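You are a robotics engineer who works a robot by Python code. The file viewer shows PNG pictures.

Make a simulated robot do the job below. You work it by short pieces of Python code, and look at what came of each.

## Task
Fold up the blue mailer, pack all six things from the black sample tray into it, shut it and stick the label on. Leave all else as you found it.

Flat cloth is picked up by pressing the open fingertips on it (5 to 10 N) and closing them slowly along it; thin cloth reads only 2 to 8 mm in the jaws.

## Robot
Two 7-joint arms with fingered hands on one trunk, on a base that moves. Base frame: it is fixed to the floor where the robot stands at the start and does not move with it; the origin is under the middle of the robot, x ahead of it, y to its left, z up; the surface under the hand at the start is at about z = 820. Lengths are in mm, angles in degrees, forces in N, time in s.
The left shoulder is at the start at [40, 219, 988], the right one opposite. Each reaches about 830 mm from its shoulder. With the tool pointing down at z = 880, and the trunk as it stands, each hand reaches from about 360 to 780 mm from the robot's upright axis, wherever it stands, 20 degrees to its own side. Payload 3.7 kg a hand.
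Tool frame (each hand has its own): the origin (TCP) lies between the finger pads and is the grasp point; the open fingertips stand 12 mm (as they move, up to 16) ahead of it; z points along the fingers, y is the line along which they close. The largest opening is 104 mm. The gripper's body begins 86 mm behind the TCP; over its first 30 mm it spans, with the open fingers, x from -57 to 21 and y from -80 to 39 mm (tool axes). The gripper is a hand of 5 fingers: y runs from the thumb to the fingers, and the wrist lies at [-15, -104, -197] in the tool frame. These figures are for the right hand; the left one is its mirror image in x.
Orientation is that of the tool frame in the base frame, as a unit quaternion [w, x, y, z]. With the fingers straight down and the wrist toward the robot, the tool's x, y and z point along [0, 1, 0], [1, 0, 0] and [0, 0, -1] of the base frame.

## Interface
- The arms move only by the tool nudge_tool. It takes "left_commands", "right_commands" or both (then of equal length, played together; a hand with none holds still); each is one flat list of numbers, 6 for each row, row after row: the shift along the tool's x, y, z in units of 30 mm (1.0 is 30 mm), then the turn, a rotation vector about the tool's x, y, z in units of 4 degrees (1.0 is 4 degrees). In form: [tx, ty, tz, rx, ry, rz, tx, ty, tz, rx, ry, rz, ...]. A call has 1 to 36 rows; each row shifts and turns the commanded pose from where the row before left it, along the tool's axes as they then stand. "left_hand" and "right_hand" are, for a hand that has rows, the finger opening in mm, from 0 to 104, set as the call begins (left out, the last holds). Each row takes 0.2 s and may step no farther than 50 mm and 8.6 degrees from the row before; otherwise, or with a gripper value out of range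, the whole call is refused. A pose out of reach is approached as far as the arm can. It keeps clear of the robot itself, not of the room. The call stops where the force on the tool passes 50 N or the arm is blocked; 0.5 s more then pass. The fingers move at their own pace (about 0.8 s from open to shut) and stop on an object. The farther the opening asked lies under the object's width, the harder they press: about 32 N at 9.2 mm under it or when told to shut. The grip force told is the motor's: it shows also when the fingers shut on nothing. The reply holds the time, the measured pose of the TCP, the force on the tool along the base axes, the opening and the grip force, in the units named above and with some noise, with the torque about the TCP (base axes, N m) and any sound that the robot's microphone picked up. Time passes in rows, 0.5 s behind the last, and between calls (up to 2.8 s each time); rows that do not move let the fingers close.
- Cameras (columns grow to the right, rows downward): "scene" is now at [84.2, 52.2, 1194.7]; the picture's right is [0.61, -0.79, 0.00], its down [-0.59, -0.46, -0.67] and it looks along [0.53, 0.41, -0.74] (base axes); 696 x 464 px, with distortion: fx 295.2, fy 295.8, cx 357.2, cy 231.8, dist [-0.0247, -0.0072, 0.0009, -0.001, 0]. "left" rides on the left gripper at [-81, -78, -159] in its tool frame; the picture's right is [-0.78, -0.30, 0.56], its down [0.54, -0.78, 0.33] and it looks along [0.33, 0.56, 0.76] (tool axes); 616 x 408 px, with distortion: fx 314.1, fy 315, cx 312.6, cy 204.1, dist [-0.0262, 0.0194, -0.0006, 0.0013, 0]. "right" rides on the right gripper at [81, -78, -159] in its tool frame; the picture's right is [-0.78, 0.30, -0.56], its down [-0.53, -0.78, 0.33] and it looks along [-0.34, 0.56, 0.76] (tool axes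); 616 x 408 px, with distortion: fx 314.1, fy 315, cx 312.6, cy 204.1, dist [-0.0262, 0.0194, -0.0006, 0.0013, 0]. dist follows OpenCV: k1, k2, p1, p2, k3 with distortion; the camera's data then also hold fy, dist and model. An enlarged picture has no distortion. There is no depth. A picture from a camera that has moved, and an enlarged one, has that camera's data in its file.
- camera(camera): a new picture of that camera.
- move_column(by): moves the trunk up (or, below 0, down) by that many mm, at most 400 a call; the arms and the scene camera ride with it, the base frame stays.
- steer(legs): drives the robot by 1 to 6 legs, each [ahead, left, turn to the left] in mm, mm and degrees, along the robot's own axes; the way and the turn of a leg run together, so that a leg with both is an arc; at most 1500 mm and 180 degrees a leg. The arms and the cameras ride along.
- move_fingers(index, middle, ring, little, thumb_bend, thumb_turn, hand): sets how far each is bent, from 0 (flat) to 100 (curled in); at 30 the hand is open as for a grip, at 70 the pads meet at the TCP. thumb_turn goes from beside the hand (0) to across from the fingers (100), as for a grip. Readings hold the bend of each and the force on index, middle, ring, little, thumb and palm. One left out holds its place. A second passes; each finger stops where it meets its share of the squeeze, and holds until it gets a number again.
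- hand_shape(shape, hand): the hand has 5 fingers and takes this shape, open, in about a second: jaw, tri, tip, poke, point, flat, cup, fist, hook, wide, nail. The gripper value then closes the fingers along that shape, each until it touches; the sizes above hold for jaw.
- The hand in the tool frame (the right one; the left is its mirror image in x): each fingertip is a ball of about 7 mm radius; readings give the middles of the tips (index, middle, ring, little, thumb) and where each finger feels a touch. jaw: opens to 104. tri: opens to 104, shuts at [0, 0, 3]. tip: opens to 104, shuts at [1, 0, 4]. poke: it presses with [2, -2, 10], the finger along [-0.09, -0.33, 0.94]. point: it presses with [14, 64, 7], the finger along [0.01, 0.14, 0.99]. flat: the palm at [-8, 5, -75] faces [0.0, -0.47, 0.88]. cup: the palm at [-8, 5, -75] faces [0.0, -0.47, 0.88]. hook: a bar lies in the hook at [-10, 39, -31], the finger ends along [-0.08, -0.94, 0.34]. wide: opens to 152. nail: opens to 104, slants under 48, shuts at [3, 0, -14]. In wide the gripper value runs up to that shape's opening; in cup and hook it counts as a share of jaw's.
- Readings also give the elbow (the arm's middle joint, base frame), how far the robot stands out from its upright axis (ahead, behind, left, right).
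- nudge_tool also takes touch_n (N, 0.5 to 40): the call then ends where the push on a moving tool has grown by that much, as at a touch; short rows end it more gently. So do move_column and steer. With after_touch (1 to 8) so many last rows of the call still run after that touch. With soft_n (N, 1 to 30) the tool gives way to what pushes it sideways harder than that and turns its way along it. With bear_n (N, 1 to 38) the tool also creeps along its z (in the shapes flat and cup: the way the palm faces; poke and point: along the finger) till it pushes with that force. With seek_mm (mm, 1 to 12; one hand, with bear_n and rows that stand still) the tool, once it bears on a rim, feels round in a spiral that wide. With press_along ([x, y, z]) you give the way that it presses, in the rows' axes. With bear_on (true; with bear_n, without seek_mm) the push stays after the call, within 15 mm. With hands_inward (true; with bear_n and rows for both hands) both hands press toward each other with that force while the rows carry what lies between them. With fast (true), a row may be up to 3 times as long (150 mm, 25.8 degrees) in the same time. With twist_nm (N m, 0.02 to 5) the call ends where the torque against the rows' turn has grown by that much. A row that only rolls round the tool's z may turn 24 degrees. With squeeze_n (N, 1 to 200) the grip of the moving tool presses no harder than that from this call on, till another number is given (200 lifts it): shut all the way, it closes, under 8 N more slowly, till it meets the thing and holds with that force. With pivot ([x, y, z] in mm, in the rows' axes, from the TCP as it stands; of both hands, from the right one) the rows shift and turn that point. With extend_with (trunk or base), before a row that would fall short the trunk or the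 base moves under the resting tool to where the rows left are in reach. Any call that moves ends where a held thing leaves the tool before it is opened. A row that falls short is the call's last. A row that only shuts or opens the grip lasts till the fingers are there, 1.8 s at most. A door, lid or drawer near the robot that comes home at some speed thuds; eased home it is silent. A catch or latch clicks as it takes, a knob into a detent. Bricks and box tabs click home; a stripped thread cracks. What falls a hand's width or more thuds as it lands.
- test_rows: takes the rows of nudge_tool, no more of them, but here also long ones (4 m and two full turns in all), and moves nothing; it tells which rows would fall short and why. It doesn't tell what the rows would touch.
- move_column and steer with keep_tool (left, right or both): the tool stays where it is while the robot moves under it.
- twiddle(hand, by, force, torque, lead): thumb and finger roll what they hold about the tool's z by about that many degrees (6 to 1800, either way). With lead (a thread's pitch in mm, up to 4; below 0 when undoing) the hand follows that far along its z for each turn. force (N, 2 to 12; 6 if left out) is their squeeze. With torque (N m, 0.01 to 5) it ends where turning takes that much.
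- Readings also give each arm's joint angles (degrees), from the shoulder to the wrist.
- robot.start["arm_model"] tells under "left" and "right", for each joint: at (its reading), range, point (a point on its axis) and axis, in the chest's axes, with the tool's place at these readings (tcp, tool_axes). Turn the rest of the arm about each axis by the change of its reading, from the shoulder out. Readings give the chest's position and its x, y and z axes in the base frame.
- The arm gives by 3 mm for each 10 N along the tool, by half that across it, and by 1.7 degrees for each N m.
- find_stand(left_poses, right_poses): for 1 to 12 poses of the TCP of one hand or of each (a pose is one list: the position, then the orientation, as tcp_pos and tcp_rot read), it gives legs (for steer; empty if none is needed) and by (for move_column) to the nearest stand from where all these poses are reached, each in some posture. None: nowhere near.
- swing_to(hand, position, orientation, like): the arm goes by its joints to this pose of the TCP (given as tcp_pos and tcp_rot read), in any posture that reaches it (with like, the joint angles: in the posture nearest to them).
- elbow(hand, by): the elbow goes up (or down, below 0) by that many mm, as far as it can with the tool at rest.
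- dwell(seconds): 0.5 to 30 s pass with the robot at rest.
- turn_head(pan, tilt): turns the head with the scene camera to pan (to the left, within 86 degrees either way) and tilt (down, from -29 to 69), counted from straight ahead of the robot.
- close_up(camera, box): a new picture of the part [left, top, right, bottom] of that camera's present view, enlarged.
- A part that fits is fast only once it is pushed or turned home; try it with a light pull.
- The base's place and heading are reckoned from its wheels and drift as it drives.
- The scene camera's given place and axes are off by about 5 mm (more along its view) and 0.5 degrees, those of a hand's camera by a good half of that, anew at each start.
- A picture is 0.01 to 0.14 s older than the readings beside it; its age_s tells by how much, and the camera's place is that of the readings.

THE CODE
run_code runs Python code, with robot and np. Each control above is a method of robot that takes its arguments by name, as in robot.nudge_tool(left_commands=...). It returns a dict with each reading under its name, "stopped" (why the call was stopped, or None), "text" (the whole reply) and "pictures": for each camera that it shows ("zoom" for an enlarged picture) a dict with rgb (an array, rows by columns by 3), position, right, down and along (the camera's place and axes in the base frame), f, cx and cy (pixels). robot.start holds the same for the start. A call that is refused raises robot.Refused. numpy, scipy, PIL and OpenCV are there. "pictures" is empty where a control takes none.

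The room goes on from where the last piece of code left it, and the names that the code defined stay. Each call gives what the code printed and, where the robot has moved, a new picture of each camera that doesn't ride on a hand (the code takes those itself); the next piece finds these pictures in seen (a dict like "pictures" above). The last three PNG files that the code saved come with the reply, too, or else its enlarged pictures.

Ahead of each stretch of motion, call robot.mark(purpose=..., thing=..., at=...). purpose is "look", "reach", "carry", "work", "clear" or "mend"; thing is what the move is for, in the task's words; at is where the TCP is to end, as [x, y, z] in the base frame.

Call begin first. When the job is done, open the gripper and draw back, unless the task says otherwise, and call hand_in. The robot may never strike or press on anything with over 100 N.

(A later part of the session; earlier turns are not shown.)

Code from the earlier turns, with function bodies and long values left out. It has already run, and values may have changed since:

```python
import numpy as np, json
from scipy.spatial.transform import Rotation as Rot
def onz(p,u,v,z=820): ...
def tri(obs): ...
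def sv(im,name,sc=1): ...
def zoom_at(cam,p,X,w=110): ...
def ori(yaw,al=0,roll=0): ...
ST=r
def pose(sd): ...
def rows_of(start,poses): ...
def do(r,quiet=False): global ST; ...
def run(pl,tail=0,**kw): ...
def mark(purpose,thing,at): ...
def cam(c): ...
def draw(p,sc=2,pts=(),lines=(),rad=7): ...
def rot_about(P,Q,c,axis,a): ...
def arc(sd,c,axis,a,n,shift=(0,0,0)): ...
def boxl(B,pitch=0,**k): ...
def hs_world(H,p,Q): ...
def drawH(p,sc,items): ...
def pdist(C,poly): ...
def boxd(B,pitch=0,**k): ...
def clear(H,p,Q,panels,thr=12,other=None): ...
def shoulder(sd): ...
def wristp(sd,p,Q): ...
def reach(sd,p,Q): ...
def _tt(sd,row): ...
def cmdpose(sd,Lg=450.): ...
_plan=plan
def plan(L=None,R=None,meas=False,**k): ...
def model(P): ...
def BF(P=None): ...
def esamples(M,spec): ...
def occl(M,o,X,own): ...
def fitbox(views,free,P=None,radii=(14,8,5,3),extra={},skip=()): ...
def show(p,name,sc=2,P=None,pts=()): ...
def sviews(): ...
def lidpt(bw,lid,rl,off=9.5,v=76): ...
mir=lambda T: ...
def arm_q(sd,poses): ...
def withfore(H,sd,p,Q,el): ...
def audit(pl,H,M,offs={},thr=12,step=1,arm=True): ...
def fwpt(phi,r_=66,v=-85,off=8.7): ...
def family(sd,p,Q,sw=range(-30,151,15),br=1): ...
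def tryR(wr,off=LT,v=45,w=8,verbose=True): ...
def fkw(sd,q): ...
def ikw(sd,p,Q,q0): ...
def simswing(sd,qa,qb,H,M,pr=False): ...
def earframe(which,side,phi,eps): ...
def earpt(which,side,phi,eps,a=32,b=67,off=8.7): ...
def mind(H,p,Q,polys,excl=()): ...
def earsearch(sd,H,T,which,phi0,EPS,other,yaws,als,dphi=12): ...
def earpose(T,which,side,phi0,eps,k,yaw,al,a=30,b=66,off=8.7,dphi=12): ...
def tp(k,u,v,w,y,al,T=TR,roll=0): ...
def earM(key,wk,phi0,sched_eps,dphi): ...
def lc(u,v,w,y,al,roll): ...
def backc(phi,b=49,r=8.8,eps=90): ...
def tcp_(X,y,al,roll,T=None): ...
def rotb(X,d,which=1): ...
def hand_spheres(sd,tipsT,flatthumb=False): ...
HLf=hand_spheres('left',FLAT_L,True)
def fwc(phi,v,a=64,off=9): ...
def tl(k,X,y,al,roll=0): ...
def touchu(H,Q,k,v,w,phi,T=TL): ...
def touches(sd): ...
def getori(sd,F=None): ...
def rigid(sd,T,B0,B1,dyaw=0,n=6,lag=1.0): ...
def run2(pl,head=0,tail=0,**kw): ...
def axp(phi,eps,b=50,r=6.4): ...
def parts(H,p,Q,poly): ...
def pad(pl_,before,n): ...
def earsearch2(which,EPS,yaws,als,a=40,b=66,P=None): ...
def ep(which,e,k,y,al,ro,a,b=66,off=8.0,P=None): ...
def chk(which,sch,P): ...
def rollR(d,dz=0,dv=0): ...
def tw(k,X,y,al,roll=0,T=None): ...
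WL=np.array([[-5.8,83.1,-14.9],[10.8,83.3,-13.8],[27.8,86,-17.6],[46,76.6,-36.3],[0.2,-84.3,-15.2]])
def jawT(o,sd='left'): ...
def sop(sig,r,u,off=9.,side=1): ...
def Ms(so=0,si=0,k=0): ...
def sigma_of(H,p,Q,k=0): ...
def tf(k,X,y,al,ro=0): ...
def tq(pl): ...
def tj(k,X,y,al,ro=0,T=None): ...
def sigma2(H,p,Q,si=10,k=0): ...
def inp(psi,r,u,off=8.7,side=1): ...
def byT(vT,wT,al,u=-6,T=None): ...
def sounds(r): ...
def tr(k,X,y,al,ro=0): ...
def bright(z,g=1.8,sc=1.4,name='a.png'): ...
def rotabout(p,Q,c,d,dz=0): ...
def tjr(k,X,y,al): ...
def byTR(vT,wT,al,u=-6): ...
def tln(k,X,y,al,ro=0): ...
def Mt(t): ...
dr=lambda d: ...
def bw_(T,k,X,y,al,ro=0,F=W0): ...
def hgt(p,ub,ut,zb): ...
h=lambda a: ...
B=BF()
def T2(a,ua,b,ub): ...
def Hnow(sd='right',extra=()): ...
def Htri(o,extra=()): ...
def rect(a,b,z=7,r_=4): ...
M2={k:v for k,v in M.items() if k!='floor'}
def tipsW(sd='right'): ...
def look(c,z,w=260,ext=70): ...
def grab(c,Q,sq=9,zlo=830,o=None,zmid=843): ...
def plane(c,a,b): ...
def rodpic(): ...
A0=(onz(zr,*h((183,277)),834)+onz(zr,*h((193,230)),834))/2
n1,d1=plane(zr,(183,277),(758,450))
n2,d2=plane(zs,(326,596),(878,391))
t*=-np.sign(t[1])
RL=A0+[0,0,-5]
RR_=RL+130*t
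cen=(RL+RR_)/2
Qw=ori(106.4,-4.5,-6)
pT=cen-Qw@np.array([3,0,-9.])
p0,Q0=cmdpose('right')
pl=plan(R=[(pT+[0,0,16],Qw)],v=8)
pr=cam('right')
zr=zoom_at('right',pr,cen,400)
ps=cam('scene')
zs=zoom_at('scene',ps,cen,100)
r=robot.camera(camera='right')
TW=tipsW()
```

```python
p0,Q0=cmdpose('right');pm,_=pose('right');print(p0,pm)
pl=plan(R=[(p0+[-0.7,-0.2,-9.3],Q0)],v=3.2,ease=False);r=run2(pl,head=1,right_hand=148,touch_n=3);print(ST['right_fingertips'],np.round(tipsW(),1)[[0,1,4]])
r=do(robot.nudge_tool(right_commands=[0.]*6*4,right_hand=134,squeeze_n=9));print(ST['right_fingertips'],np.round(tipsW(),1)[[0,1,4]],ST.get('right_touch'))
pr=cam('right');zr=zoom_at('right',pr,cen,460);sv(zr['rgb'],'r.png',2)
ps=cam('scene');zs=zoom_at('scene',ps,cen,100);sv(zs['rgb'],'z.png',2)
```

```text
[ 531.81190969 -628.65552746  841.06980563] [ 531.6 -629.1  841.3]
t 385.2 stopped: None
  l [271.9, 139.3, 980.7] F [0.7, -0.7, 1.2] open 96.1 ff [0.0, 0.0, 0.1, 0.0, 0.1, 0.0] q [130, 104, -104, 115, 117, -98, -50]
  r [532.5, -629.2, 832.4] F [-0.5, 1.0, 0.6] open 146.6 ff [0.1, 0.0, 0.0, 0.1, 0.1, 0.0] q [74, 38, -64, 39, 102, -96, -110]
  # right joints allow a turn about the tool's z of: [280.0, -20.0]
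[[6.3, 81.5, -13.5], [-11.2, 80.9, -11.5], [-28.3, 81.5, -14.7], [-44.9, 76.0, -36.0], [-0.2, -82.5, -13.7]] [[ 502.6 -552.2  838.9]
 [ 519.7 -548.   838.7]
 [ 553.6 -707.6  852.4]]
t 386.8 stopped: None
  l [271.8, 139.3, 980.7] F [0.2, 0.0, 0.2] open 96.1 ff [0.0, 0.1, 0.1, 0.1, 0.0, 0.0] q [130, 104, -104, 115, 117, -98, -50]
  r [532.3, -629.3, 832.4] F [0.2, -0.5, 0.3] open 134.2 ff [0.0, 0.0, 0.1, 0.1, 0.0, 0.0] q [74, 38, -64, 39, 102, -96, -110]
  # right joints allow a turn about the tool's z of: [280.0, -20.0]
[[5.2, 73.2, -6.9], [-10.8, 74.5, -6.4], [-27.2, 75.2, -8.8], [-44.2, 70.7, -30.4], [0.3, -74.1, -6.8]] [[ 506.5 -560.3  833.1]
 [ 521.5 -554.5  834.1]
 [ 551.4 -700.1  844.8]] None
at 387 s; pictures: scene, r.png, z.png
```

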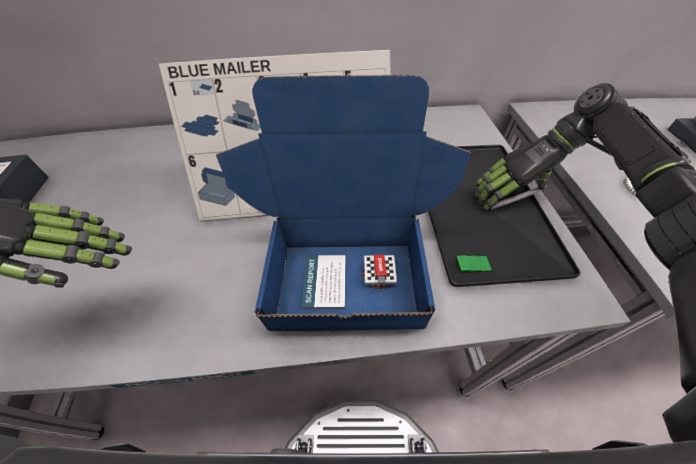

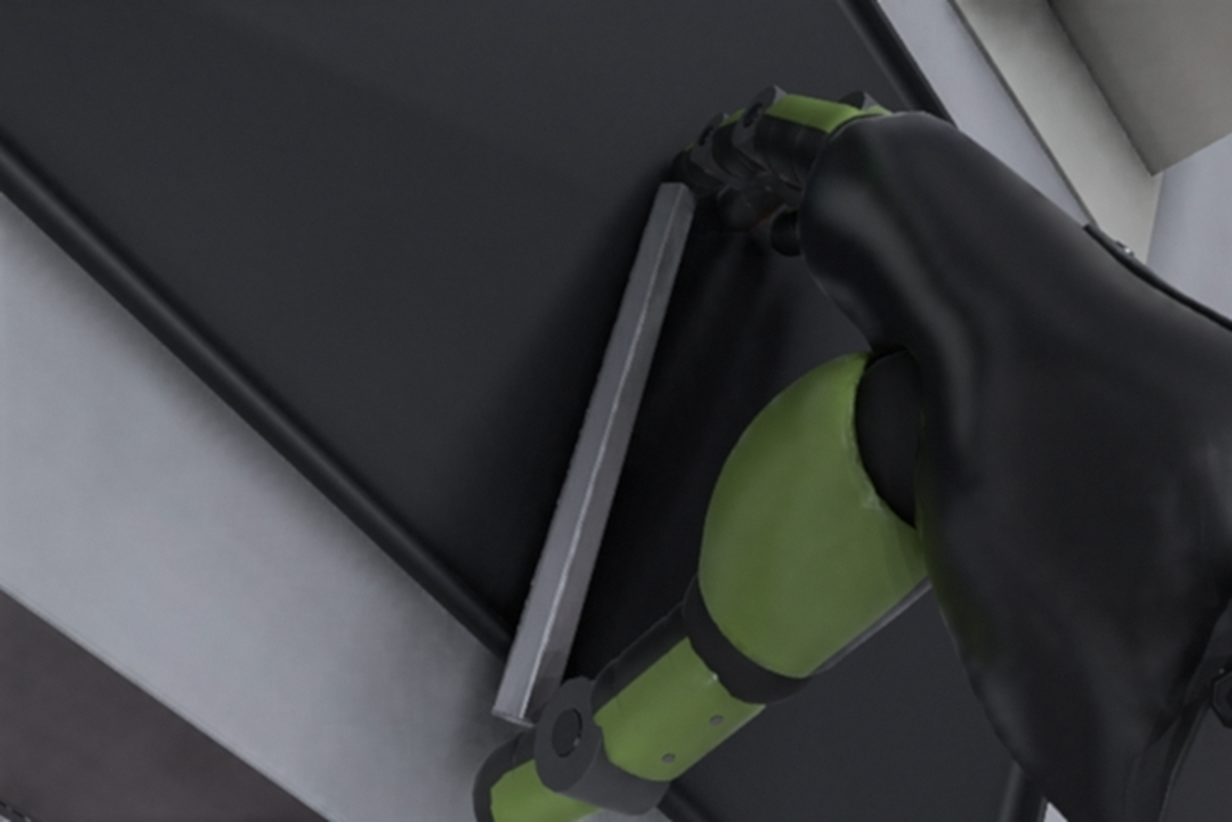

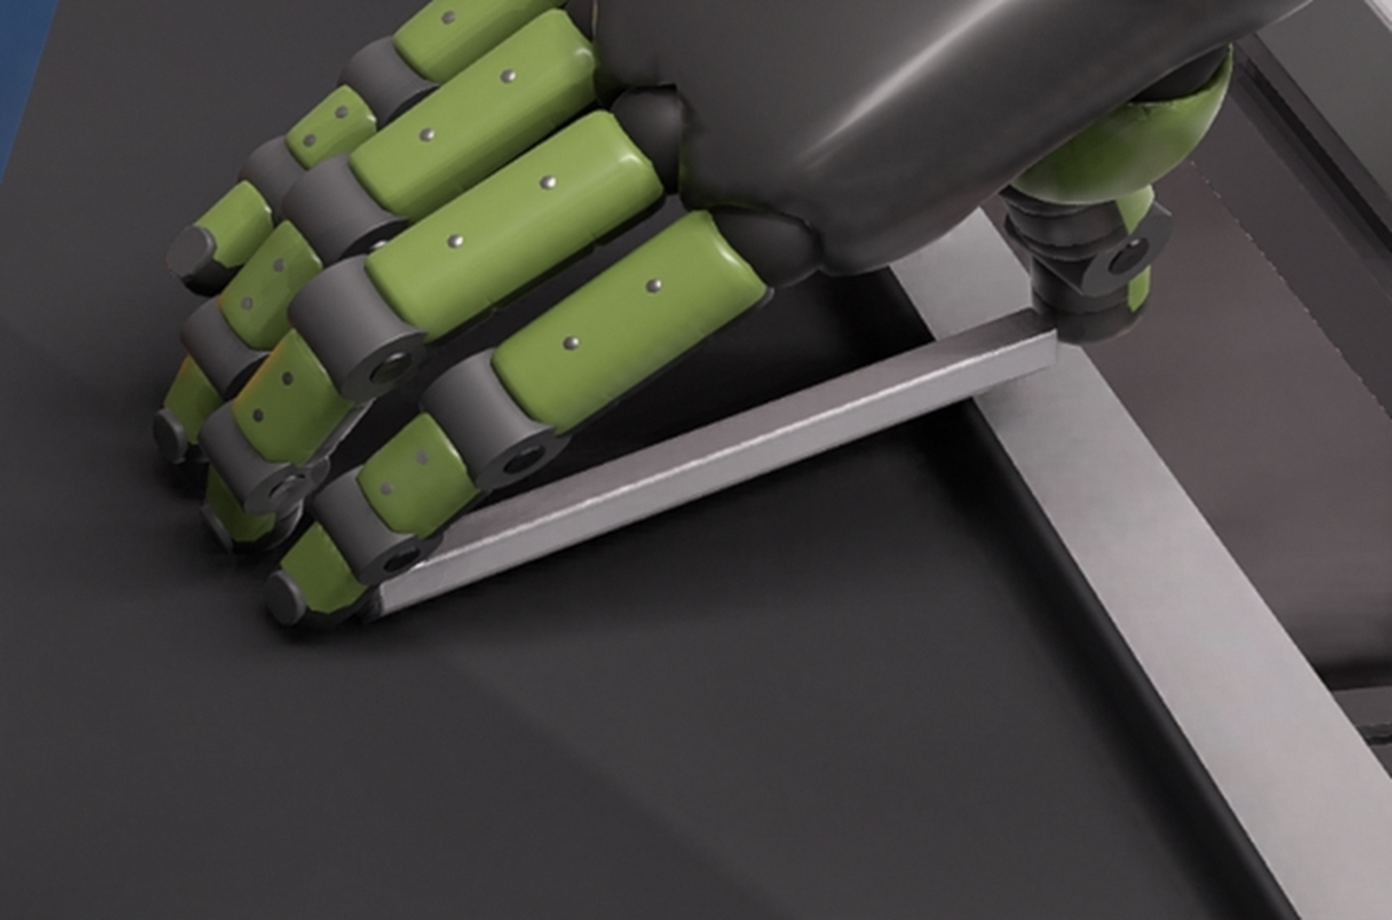

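```python
p0,Q0=cmdpose('right');TW=tipsW()
p1,Q1=rotabout(p0,Q0,TW[4],1.2)
ax=Q1[:,0];Mx=Rot.from_rotvec(ax*np.radians(0.6)).as_matrix()
pa=TW[0]+Mx@(p1-TW[0]);Qa=Mx@Q1
th=lambda p,Q:np.round([p+Q@np.array(ST['right_fingertips'][k]) for k in(0,4)],1)
if th(pa,Qa)[1][2]>th(p1,Q1)[1][2]: Mx=Mx.T;pa=TW[0]+Mx@(p1-TW[0]);Qa=Mx@Q1
print(th(p0,Q0),th(pa,Qa))
r=run(plan(R=[(pa,Qa)],ease=False))
r=do(robot.nudge_tool(right_commands=[0.]*6*4,right_hand=122,squeeze_n=9));print(ST['right_fingertips'],np.round(tipsW(),1)[[0,1,4]],ST.get('right_touch'))
pr=cam('right');zr=zoom_at('right',pr,cen,460);sv(zr['rgb'],'r.png',2)
ps=cam('scene');zs=zoom_at('scene',ps,cen,100);sv(zs['rgb'],'z.png',2)
```

```text
[[ 504.8 -559.7  831.8]
 [ 549.9 -699.5  843.9]] [[ 501.8 -560.7  831.8]
 [ 550.  -699.6  842.4]]
t 387.6 stopped: None
  l [271.9, 139.3, 980.7] F [0.0, 0.5, 0.6] open 96.1 ff [0.1, 0.0, 0.1, 0.1, 0.0, 0.0] q [130, 104, -104, 115, 117, -98, -50]
  r [530.3, -629.0, 831.7] F [0.8, 0.3, 0.5] open 134.2 ff [0.0, 0.1, 0.0, 0.1, 0.0, 0.0] q [74, 37, -64, 38, 102, -97, -112]
  # right joints allow a turn about the tool's z of: [280.0, -20.0]
t 388.9 stopped: None
  l [271.5, 139.6, 980.6] F [0.2, 0.3, -0.7] open 96.1 ff [0.0, 0.0, 0.0, 0.0, 0.0, 0.1] q [130, 104, -104, 115, 117, -98, -50]
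  r [529.9, -627.3, 833.0] F [-0.3, 0.6, 3.1] open 125.9 ff [7.3, 2.1, 0.1, 0.0, 7.6, 0.0] q [74, 38, -64, 38, 103, -98, -112]
  # right joints allow a turn about the tool's z of: [280.0, -20.0]
[[7.6, 73.3, -6.7], [-10.9, 69.8, -3.1], [-27.3, 64.0, -3.1], [-41.7, 58.8, -20.6], [-0.4, -68.3, -4.2]] [[ 500.3 -559.5  834.3]
 [ 519.3 -557.4  832.9]
 [ 549.9 -692.2  841.5]] [[6.8, 67.9, -7.3], [-6.4, 73.5, 4.4], None, None, [0.3, -62.5, -9.6]]
at 389 s; pictures: scene, r.png, z.png
```

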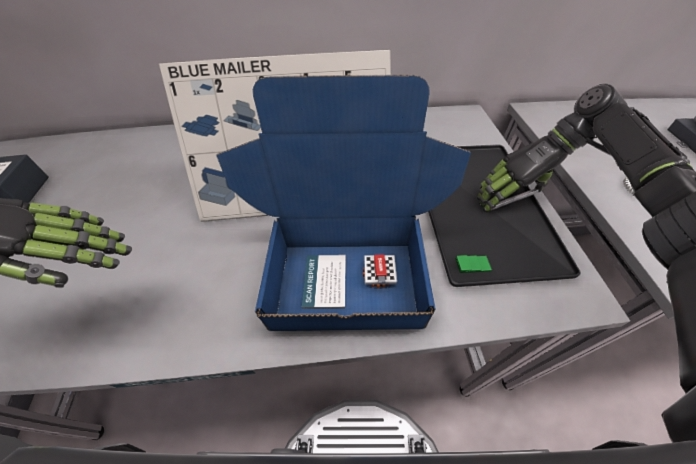

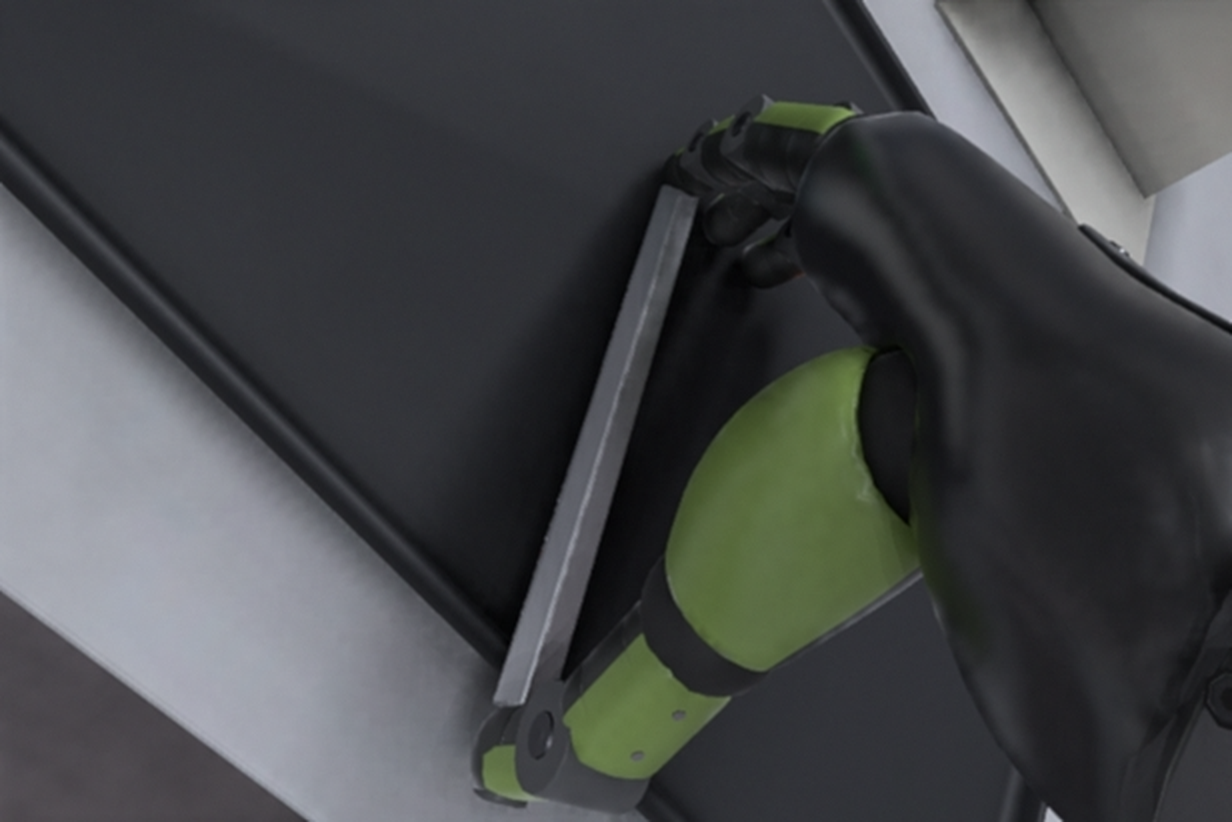

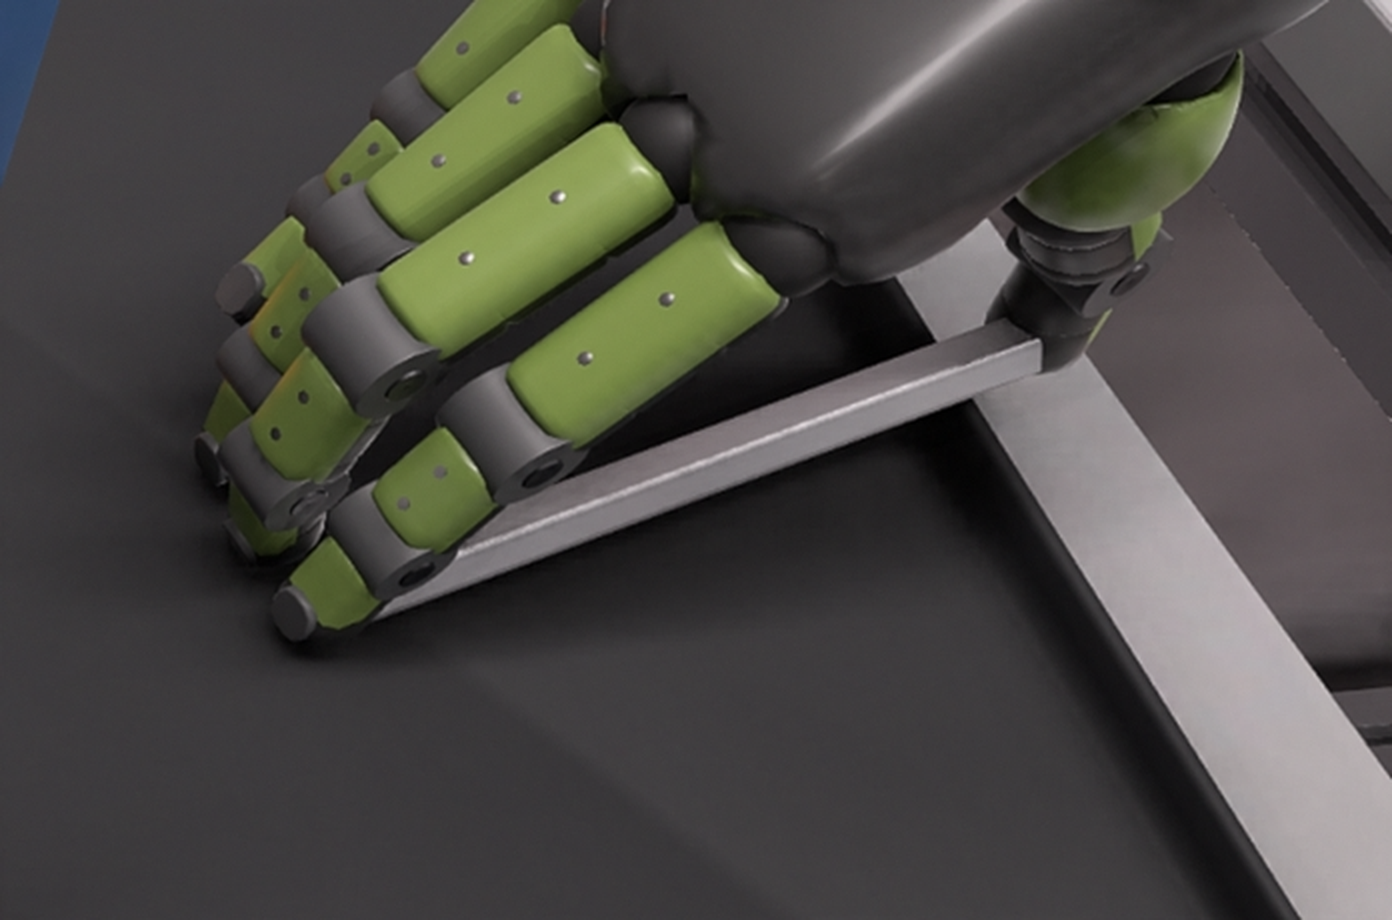

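```python
mark('carry','hex rod',B.p(-30,15,12))
p0,Q0=cmdpose('right');r=run(plan(R=[(p0+[-3,2,24],Q0)],v=9),tail=1);print(ST['right_fingertips'],ST.get('right_touch'))
p,Q=pose('right')
pr=cam('right');zr=zoom_at('right',pr,p+[0,0,6],460);sv(zr['rgb'],'r.png',2)
ps=cam('scene');zs=zoom_at('scene',ps,p+[0,0,6],100);sv(zs['rgb'],'z.png',2)
```

```text
t 389.9 stopped: None
  l [271.7, 139.3, 980.7] F [-0.6, 0.3, 0.4] open 96.1 ff [0.0, 0.0, 0.0, 0.1, 0.0, 0.0] q [129, 104, -104, 115, 116, -98, -50]
  r [526.7, -625.9, 855.1] F [0.0, -0.5, -1.1] open 124.4 ff [8.0, 0.0, 0.0, 0.0, 8.3, 0.0] q [76, 39, -65, 42, 104, -98, -109]
  # right joints allow a turn about the tool's z of: [270.0, -30.0]
[[6.0, 72.4, -4.5], [-11.4, 65.3, -1.7], [-27.3, 64.0, -3.1], [-41.7, 58.8, -20.6], [-1.1, -68.7, -4.3]] [[7.2, 66.7, -7.4], None, None, None, [-1.2, -62.4, -8.9]]
at 390 s; pictures: scene, r.png, z.png
```

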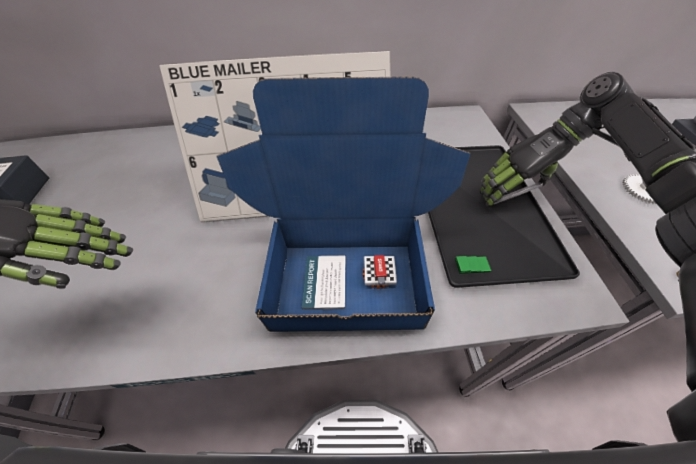

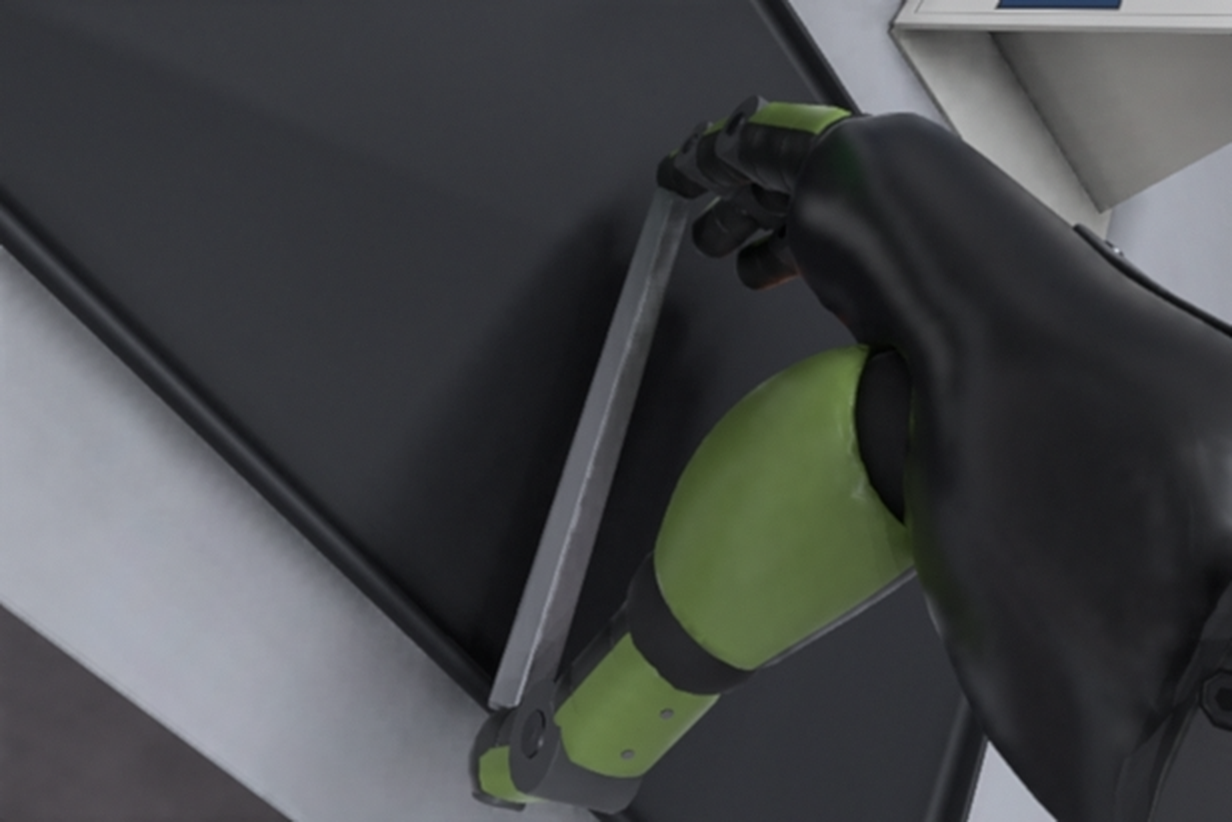

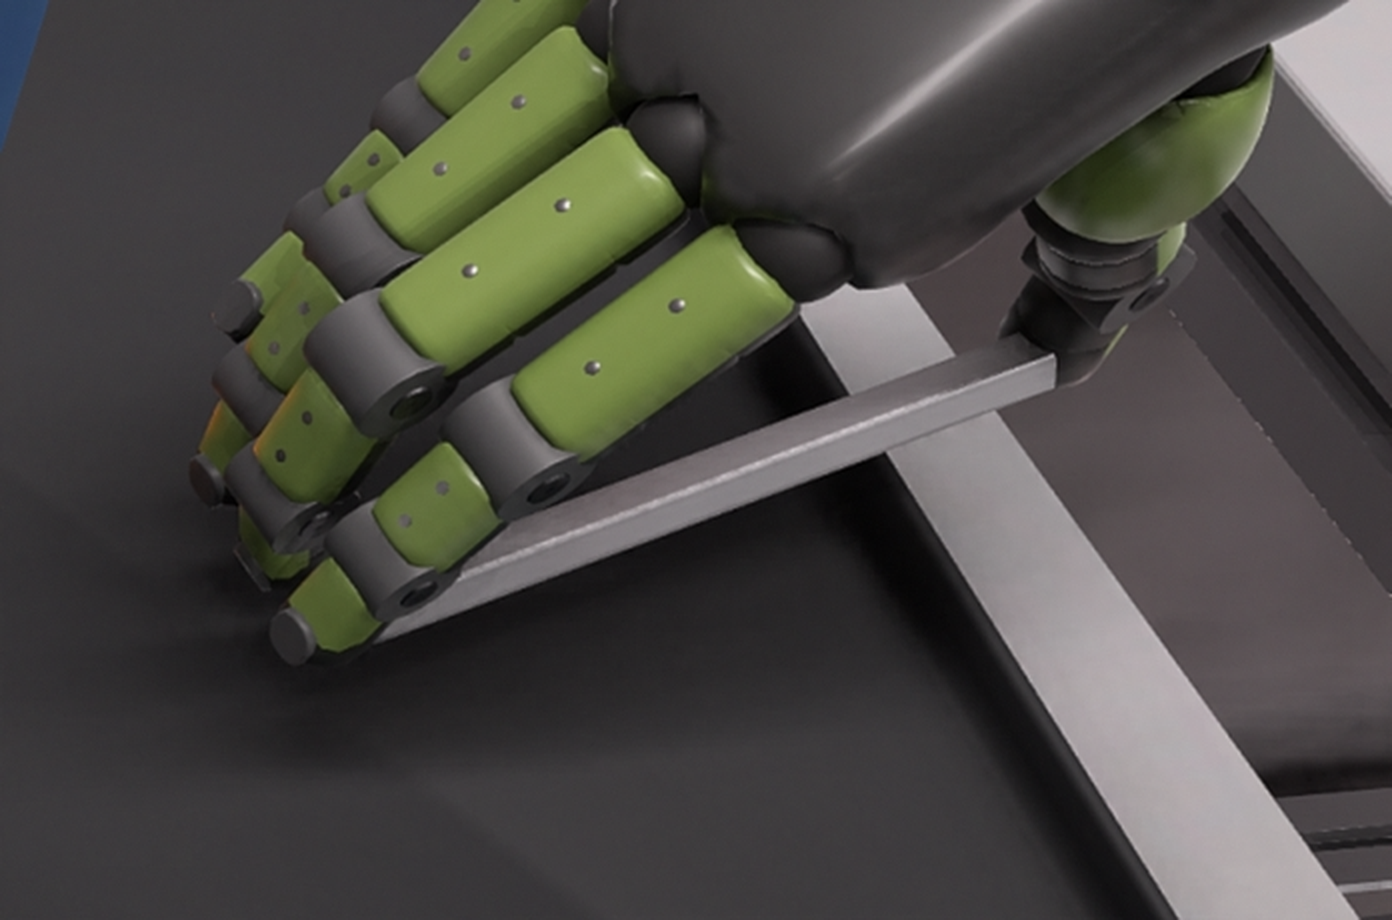

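```python
Hw=hand_spheres('right',[[6.2,77,-9],[-11,77,-8],[-28,78,-11],[-44,72,-31],[0,-77,-9]])+[('thing',np.array([3+y*.065,y,-3.3]),6) for y in np.linspace(-57,61,10)]
Qp=B.r(86.5,0.3,-6);RC=np.array([3,2,-3.3])
put=lambda w:(B.p(-30,26,w)-Qp@RC,Qp)
p0,Q0=cmdpose('right')
pl=plan(R=[(p0+[-40,6,24],ori(103,-3,-6)),(B.p(70,-320,85),B.r(96,-1,-6)),(B.p(0,-250,112),B.r(90,0,-6)),(B.p(-20,-140,118),Qp),(B.p(-26,-10,114),Qp),put(80),put(26)],v=34,w=6)
audit(pl,{'right':Hw,'left':HLf},M2,thr=22);print(tq(pl))
```

```text
0  r [ 183 -367   44] r568  |
1  r [ 158 -363   58] r541  |
2  r [ 128 -354   69] r505  |
3  r [  98 -338   77] r469  |
4  r [  70 -320   85] r433  |
5  r [  44 -301   95] r399  |
6  r [  19 -280  104] r366  |
7  r [   1 -252  112] r336  |
8  r [  -8 -219  115] r315  |
9  r [ -15 -186  117] r300  |
10  r [ -19 -152  118] r291  |
11  r [ -21 -118  118] r288  |
12  r [-23 -84 117] r290  |
13  r [-25 -50 116] r297  |
14  r [-26 -16 114] r308  |
15  r [-27  13  99] r319  |
16  r [-27  24  67] r324 fe0:index 16; be0:ring 19; so0:index 17; si0:index 11 |
17  r [-27  24  38] r328 fe0:middle 16; be0:ring 16; so0:middle 17; si0:middle 11 |
18  r [-27  24  23] r331 fe0:middle 16; be0:ring 16; so0:middle 17; si0:middle 11; table:thing 20 |
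right [ 67.  27. -80. 122.  63. -63.   4.]
every row is in reach
at 390 s; pictures: scene
```

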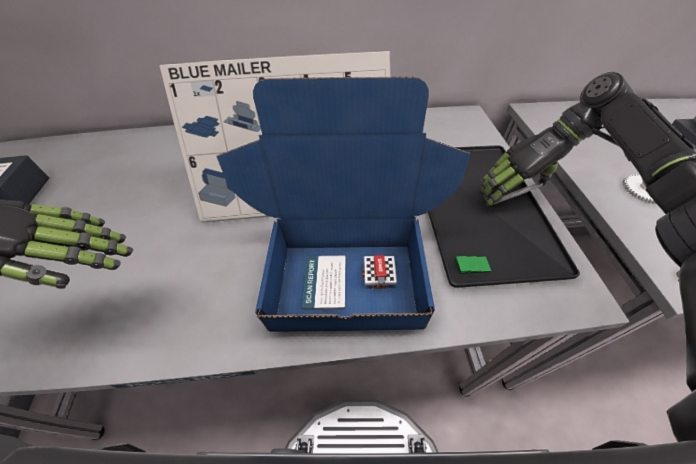

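```python
mark('carry','hex rod',put(17)[0])
r=run(pl)
if not r['stopped']:
    r=run(plan(R=[put(12)],v=2.2,ease=False),touch_n=1.3)
p,Q=pose('right');print(B.inv(p+Q@RC),touches('right'),np.round(B.inv(tipsW()),1))
pr=cam('right');sv(pr['rgb'],'r.png',2)
```

```text
t 394.8 stopped: None
  l [270.6, 139.8, 980.3] F [0.4, 0.0, -0.3] open 96.1 ff [0.1, 0.0, 0.0, 0.0, 0.0, 0.1] q [129, 104, -105, 116, 116, -98, -50]
  r [312.6, -230.1, 843.4] F [0.1, -0.5, -0.5] open 124.0 ff [8.0, 0.0, 0.1, 0.1, 8.3, 0.1] q [67, 28, -81, 123, 64, -63, 4]
  # right joints allow a turn about the tool's z of: [80.0, -190.0]
t 396.5 stopped: stopped in row 6 (right hand): the force on the tool changed by as much as was asked; the commanded pose now lies on the row's line, as far along as the tool got
  l [270.7, 140.0, 980.2] F [0.2, 1.1, 0.9] open 96.1 ff [0.0, 0.1, 0.0, 0.1, 0.0, 0.1] q [129, 104, -105, 116, 116, -98, -50]
  r [313.6, -229.1, 835.4] F [-0.2, 0.7, 0.2] open 124.4 ff [8.1, 0.1, 0.0, 0.0, 8.1, 0.0] q [66, 28, -81, 122, 63, -62, 3]
  # right joints allow a turn about the tool's z of: [80.0, -190.0]
  # stopped in row 6 (right hand): the force on the tool changed by as much as was asked; the commanded pose now lies on the row's line, as far along as the tool got
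[-30.242956    25.88405458  18.3798999 ] [[-30.9, 91.4, 22.7], None, None, None, [-31.5, -39.0, 23.6]] [[-30.2  96.1  20.2]
 [-11.7  90.1  18.6]
 [  3.5  86.   21.6]
 [ 17.   82.6  41.8]
 [-31.4 -45.   19.1]]
at 397 s; pictures: scene, r.png
```

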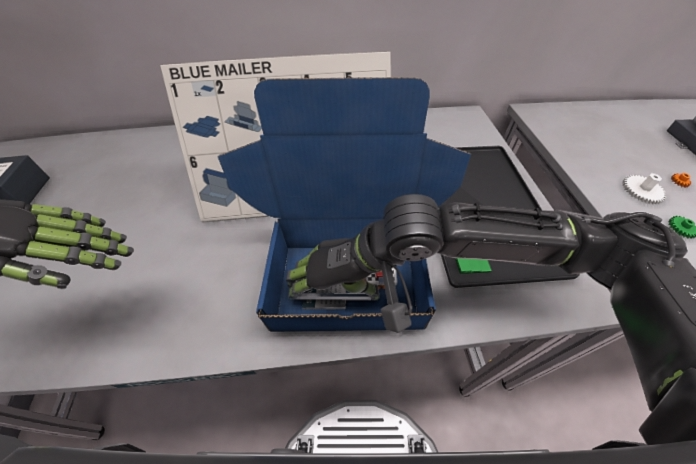

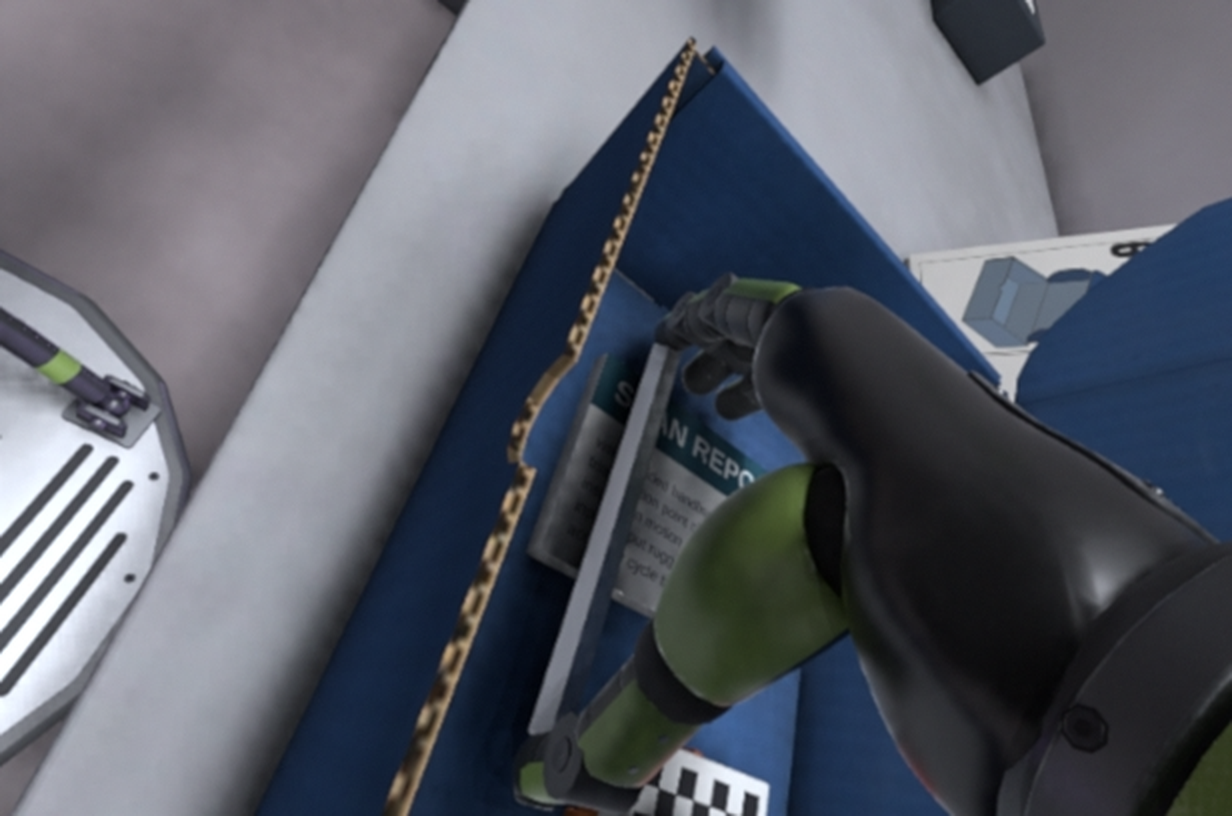

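```python
grn=np.array([368.0,-479.5]);Qg=ori(1.7,-1.5)
p0,Q0=cmdpose('right')
pl1=plan(R=[(p0+[0,0,25],Q0),(B.p(-25,18,75),B.r(86,0,-5)),(B.p(-20,-10,108),B.r(84,0,-4))],v=36)
audit(pl1,{'right':Hw[:-10]},M2,thr=18)
st={'right':pl1['right'][1][-1]}
pl2=_plan(R=[(B.p(-5,-110,122),B.r(62,0,-2)),(B.p(10,-195,116),B.r(34,-3)),(B.p(28,-226,85),B.r(13,-3)),(np.r_[grn,872],Qg),(np.r_[grn,852],Qg)],v=36,w=7.5,start=st)
audit(pl2,{'right':hand_spheres('right',jawT(40,'right'))},M2,thr=22)
rw=rows_of(*pl1['right'])+rows_of(*pl2['right']);print(robot.test_rows(right_commands=rw)['text'].split('\n')[0])
```

```text
0  r [-26  23  50] r326 fe0:index 17; be0:ring 17; so0:middle 18; si0:middle 11 |
1  r [-24  14  84] r323  |
2  r [-20 -10 108] r317  |
right [ 76.  32. -71. 125.  79. -69.   5.]
0  r [-18 -25 111] r309  |
1  r [-14 -55 117] r296  |
2  r [ -9 -88 121] r284  |
3  r [  -4 -117  122] r275  |
4  r [   0 -142  121] r269  |
5  r [   4 -166  120] r265  |
6  r [   7 -186  118] r263  |
7  r [  12 -202  114] r262 fl1:ring 21 |
8  r [  19 -216  105] r261  |
9  r [  26 -225   91] r261  |
10  r [  31 -226   72] r259  |
11  r [  34 -225   48] r259  |
12  r [  34 -225   32] r262 table:middle 20 |
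right [ 62.  63. -73. 137.  43. -80.  69.]
every row is in reach
at 397 s; pictures: scene
```

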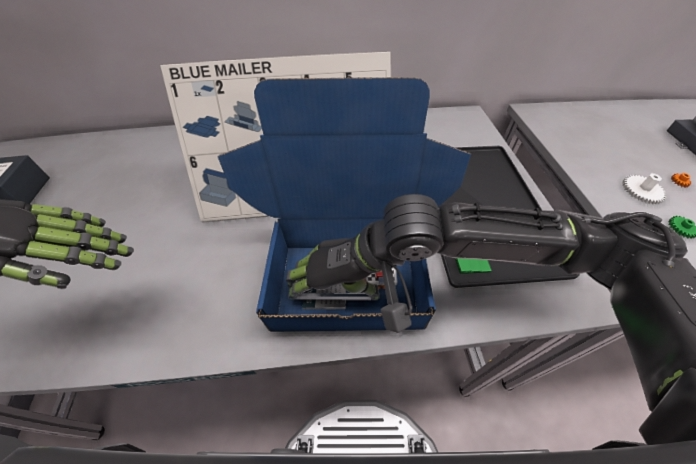

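```python
mark('reach','green stepped block',[*grn,836])
r=run2(pl1,head=2,right_hand=139)
if not r['stopped']:
    pl2=plan(R=[(B.p(-5,-110,122),B.r(62,0,-2)),(B.p(10,-195,116),B.r(34,-3)),(B.p(28,-226,85),B.r(13,-3)),(np.r_[grn,872],Qg),(np.r_[grn,852],Qg)],v=36,w=7.5)
    r=run(pl2,right_hand=40)
print(ST['right_fingertips'],np.round(tipsW(),1))
zz=look(grn+[0,-10],833,w=300,ext=60)
ps=cam('scene');zs=zoom_at('scene',ps,B.p(0,0,15),170);sv(zs['rgb'],'z.png',2)
```

```text
t 399.2 stopped: None
  l [270.6, 139.7, 980.4] F [1.0, -0.4, -0.3] open 96.1 ff [0.1, 0.0, 0.0, 0.0, 0.0, 0.0] q [129, 104, -105, 116, 116, -98, -50]
  r [318.3, -264.4, 929.7] F [0.0, 0.1, -0.2] open 139.6 ff [0.0, 0.0, 0.1, 0.0, 0.0, 0.0] q [76, 32, -71, 126, 80, -70, 5]
  # right joints allow a turn about the tool's z of: [140.0, -190.0]
t 402.3 stopped: None
  l [270.1, 139.5, 980.6] F [0.2, 0.4, 1.0] open 96.1 ff [0.0, 0.0, 0.0, 0.0, 0.1, 0.1] q [129, 104, -104, 115, 116, -98, -50]
  r [367.2, -481.7, 854.3] F [-0.3, 0.4, 0.6] open 40.1 ff [0.0, 0.1, 0.0, 0.0, 0.1, 0.1] q [62, 64, -72, 137, 44, -80, 69]
  # right joints allow a turn about the tool's z of: [90.0, -240.0]
[[5.9, 27.3, 4.4], [-11.1, 26.9, 3.3], [-27.2, 27.9, 0.0], [-42.5, 30.1, -11.8], [0.5, -28.3, 3.6]] [[ 394.2 -475.   849.2]
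 [ 394.3 -492.   850.3]
 [ 395.8 -508.1  853.6]
 [ 398.8 -523.3  865.3]
 [ 338.8 -482.   851.5]]
at 402 s; pictures: scene, o.png, z.png
```

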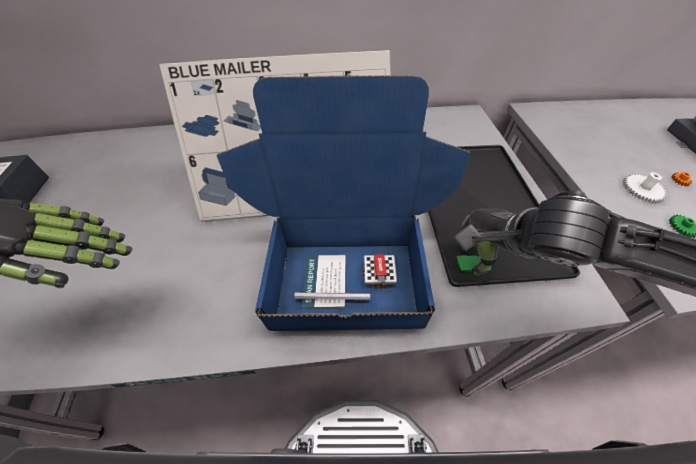

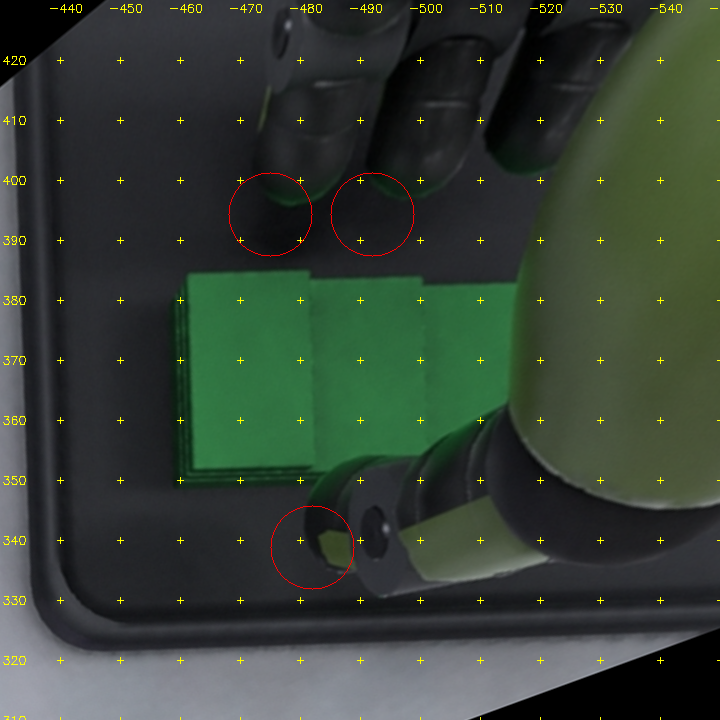

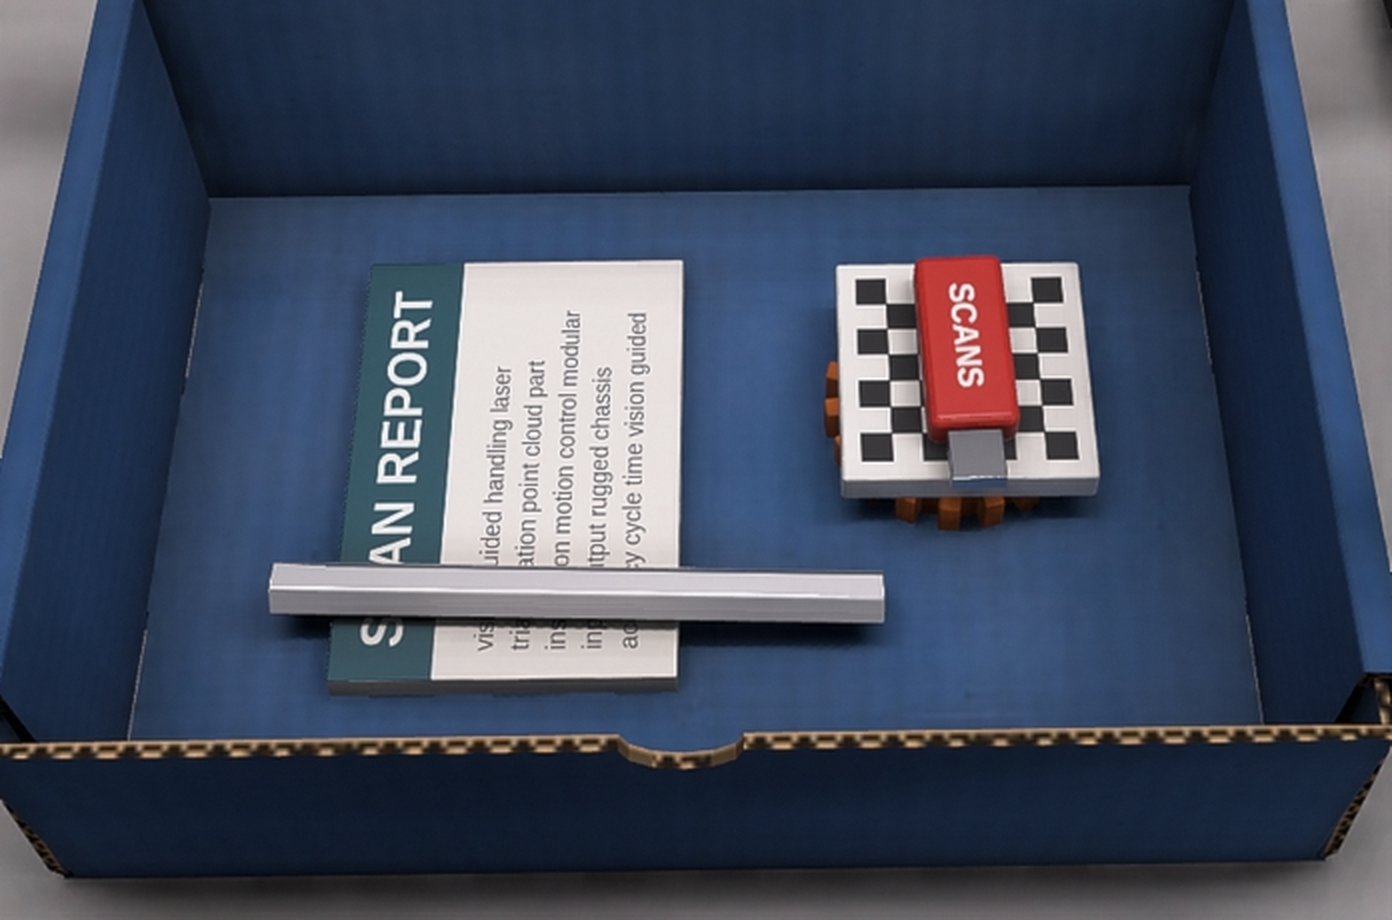

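```python
c=np.array([368.8,-478.0])
pl=plan(R=[(np.r_[c,846],Qg),(np.r_[c,831],Qg)],v=3.5,ease=False);r=run(pl,touch_n=1.8)
r=do(robot.nudge_tool(right_commands=[0.]*6*4,right_hand=23,squeeze_n=9,bear_n=2));print(ST['right_fingertips'],ST.get('right_touch'))
p0,Q0=cmdpose('right');Qp=B.r(90,-1.5)
pl=plan(R=[(p0+[0,0,22],Q0),(B.p(28,-224,75),B.r(10,-3)),(B.p(12,-200,116),B.r(32,-3)),(B.p(0,-110,124),B.r(62,-2)),(B.p(-2,10,118),B.r(86,-2)),(B.p(2,42,80),Qp),(B.p(2,43,33),Qp)],v=38,w=7.5)
audit(pl,{'right':hand_spheres('right',jawT(42,'right'))+[('thing',np.array([x,y,6.]),5) for x in(12,-14,-40) for y in(-12,12)]},M2,thr=20);print(tq(pl))
pr=cam('right');zr=zoom_at('right',pr,p0,260);sv(zr['rgb'],'r.png',2)
```

```text
t 404.3 stopped: stopped in row 7 (right hand): the force on the tool changed by as much as was asked; the commanded pose now lies on the row's line, as far along as the tool got
  l [270.2, 139.6, 980.6] F [0.0, -0.2, 0.1] open 96.1 ff [0.1, 0.1, 0.0, 0.0, 0.1, 0.1] q [129, 104, -104, 115, 116, -98, -50]
  r [367.9, -479.4, 836.5] F [0.6, 0.3, 0.0] open 40.1 ff [0.4, 0.0, 0.0, 0.1, 0.1, 0.0] q [60, 63, -73, 136, 40, -79, 70]
  # right joints allow a turn about the tool's z of: [90.0, -240.0]
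  # stopped in row 7 (right hand): the force on the tool changed by as much as was asked; the commanded pose now lies on the row's line, as far along as the tool got
t 406.0 stopped: None
  l [269.6, 141.2, 982.6] F [0.6, 0.2, -0.5] open 96.1 ff [0.0, 0.0, 0.0, 0.0, 0.1, 0.0] q [129, 104, -104, 115, 116, -98, -50]
  r [368.1, -478.1, 836.0] F [0.6, 0.6, 1.4] open 28.2 ff [5.0, 1.6, 1.1, 0.0, 6.7, 0.1] q [60, 63, -73, 136, 40, -79, 70]
  # right joints allow a turn about the tool's z of: [90.0, -240.0]
[[6.0, 20.9, 4.3], [-10.9, 21.1, 3.6], [-27.0, 16.5, 1.1], [-41.8, 19.5, -11.9], [0.6, -21.7, 2.6]] [[6.3, 16.6, 4.9], [-11.2, 16.7, 4.0], [-24.3, 14.7, 5.1], None, [0.0, -15.9, 3.0]]
0  r [  35 -223   33] r262  |
1  r [  31 -224   64] r259  |
2  r [  24 -222   88] r258  |
3  r [  18 -214  104] r259  |
4  r [  13 -203  115] r262  |
5  r [   9 -190  118] r266  |
6  r [   6 -169  121] r271  |
7  r [   2 -145  123] r278  |
8  r [   0 -118  124] r288  |
9  r [ -1 -86 124] r303  |
10  r [ -1 -49 123] r322  |
11  r [ -2 -11 120] r345  |
12  r [ -1  21 112] r368  |
13  r [ 2 42 82] r383  |
14  r [ 2 43 50] r385 si0:middle 17 |
15  r [ 2 43 33] r387 si0:middle 16 |
right [ 69.  21. -77. 109.  78. -66.  -7.]
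every row is in reach
at 406 s; pictures: scene, r.png
```

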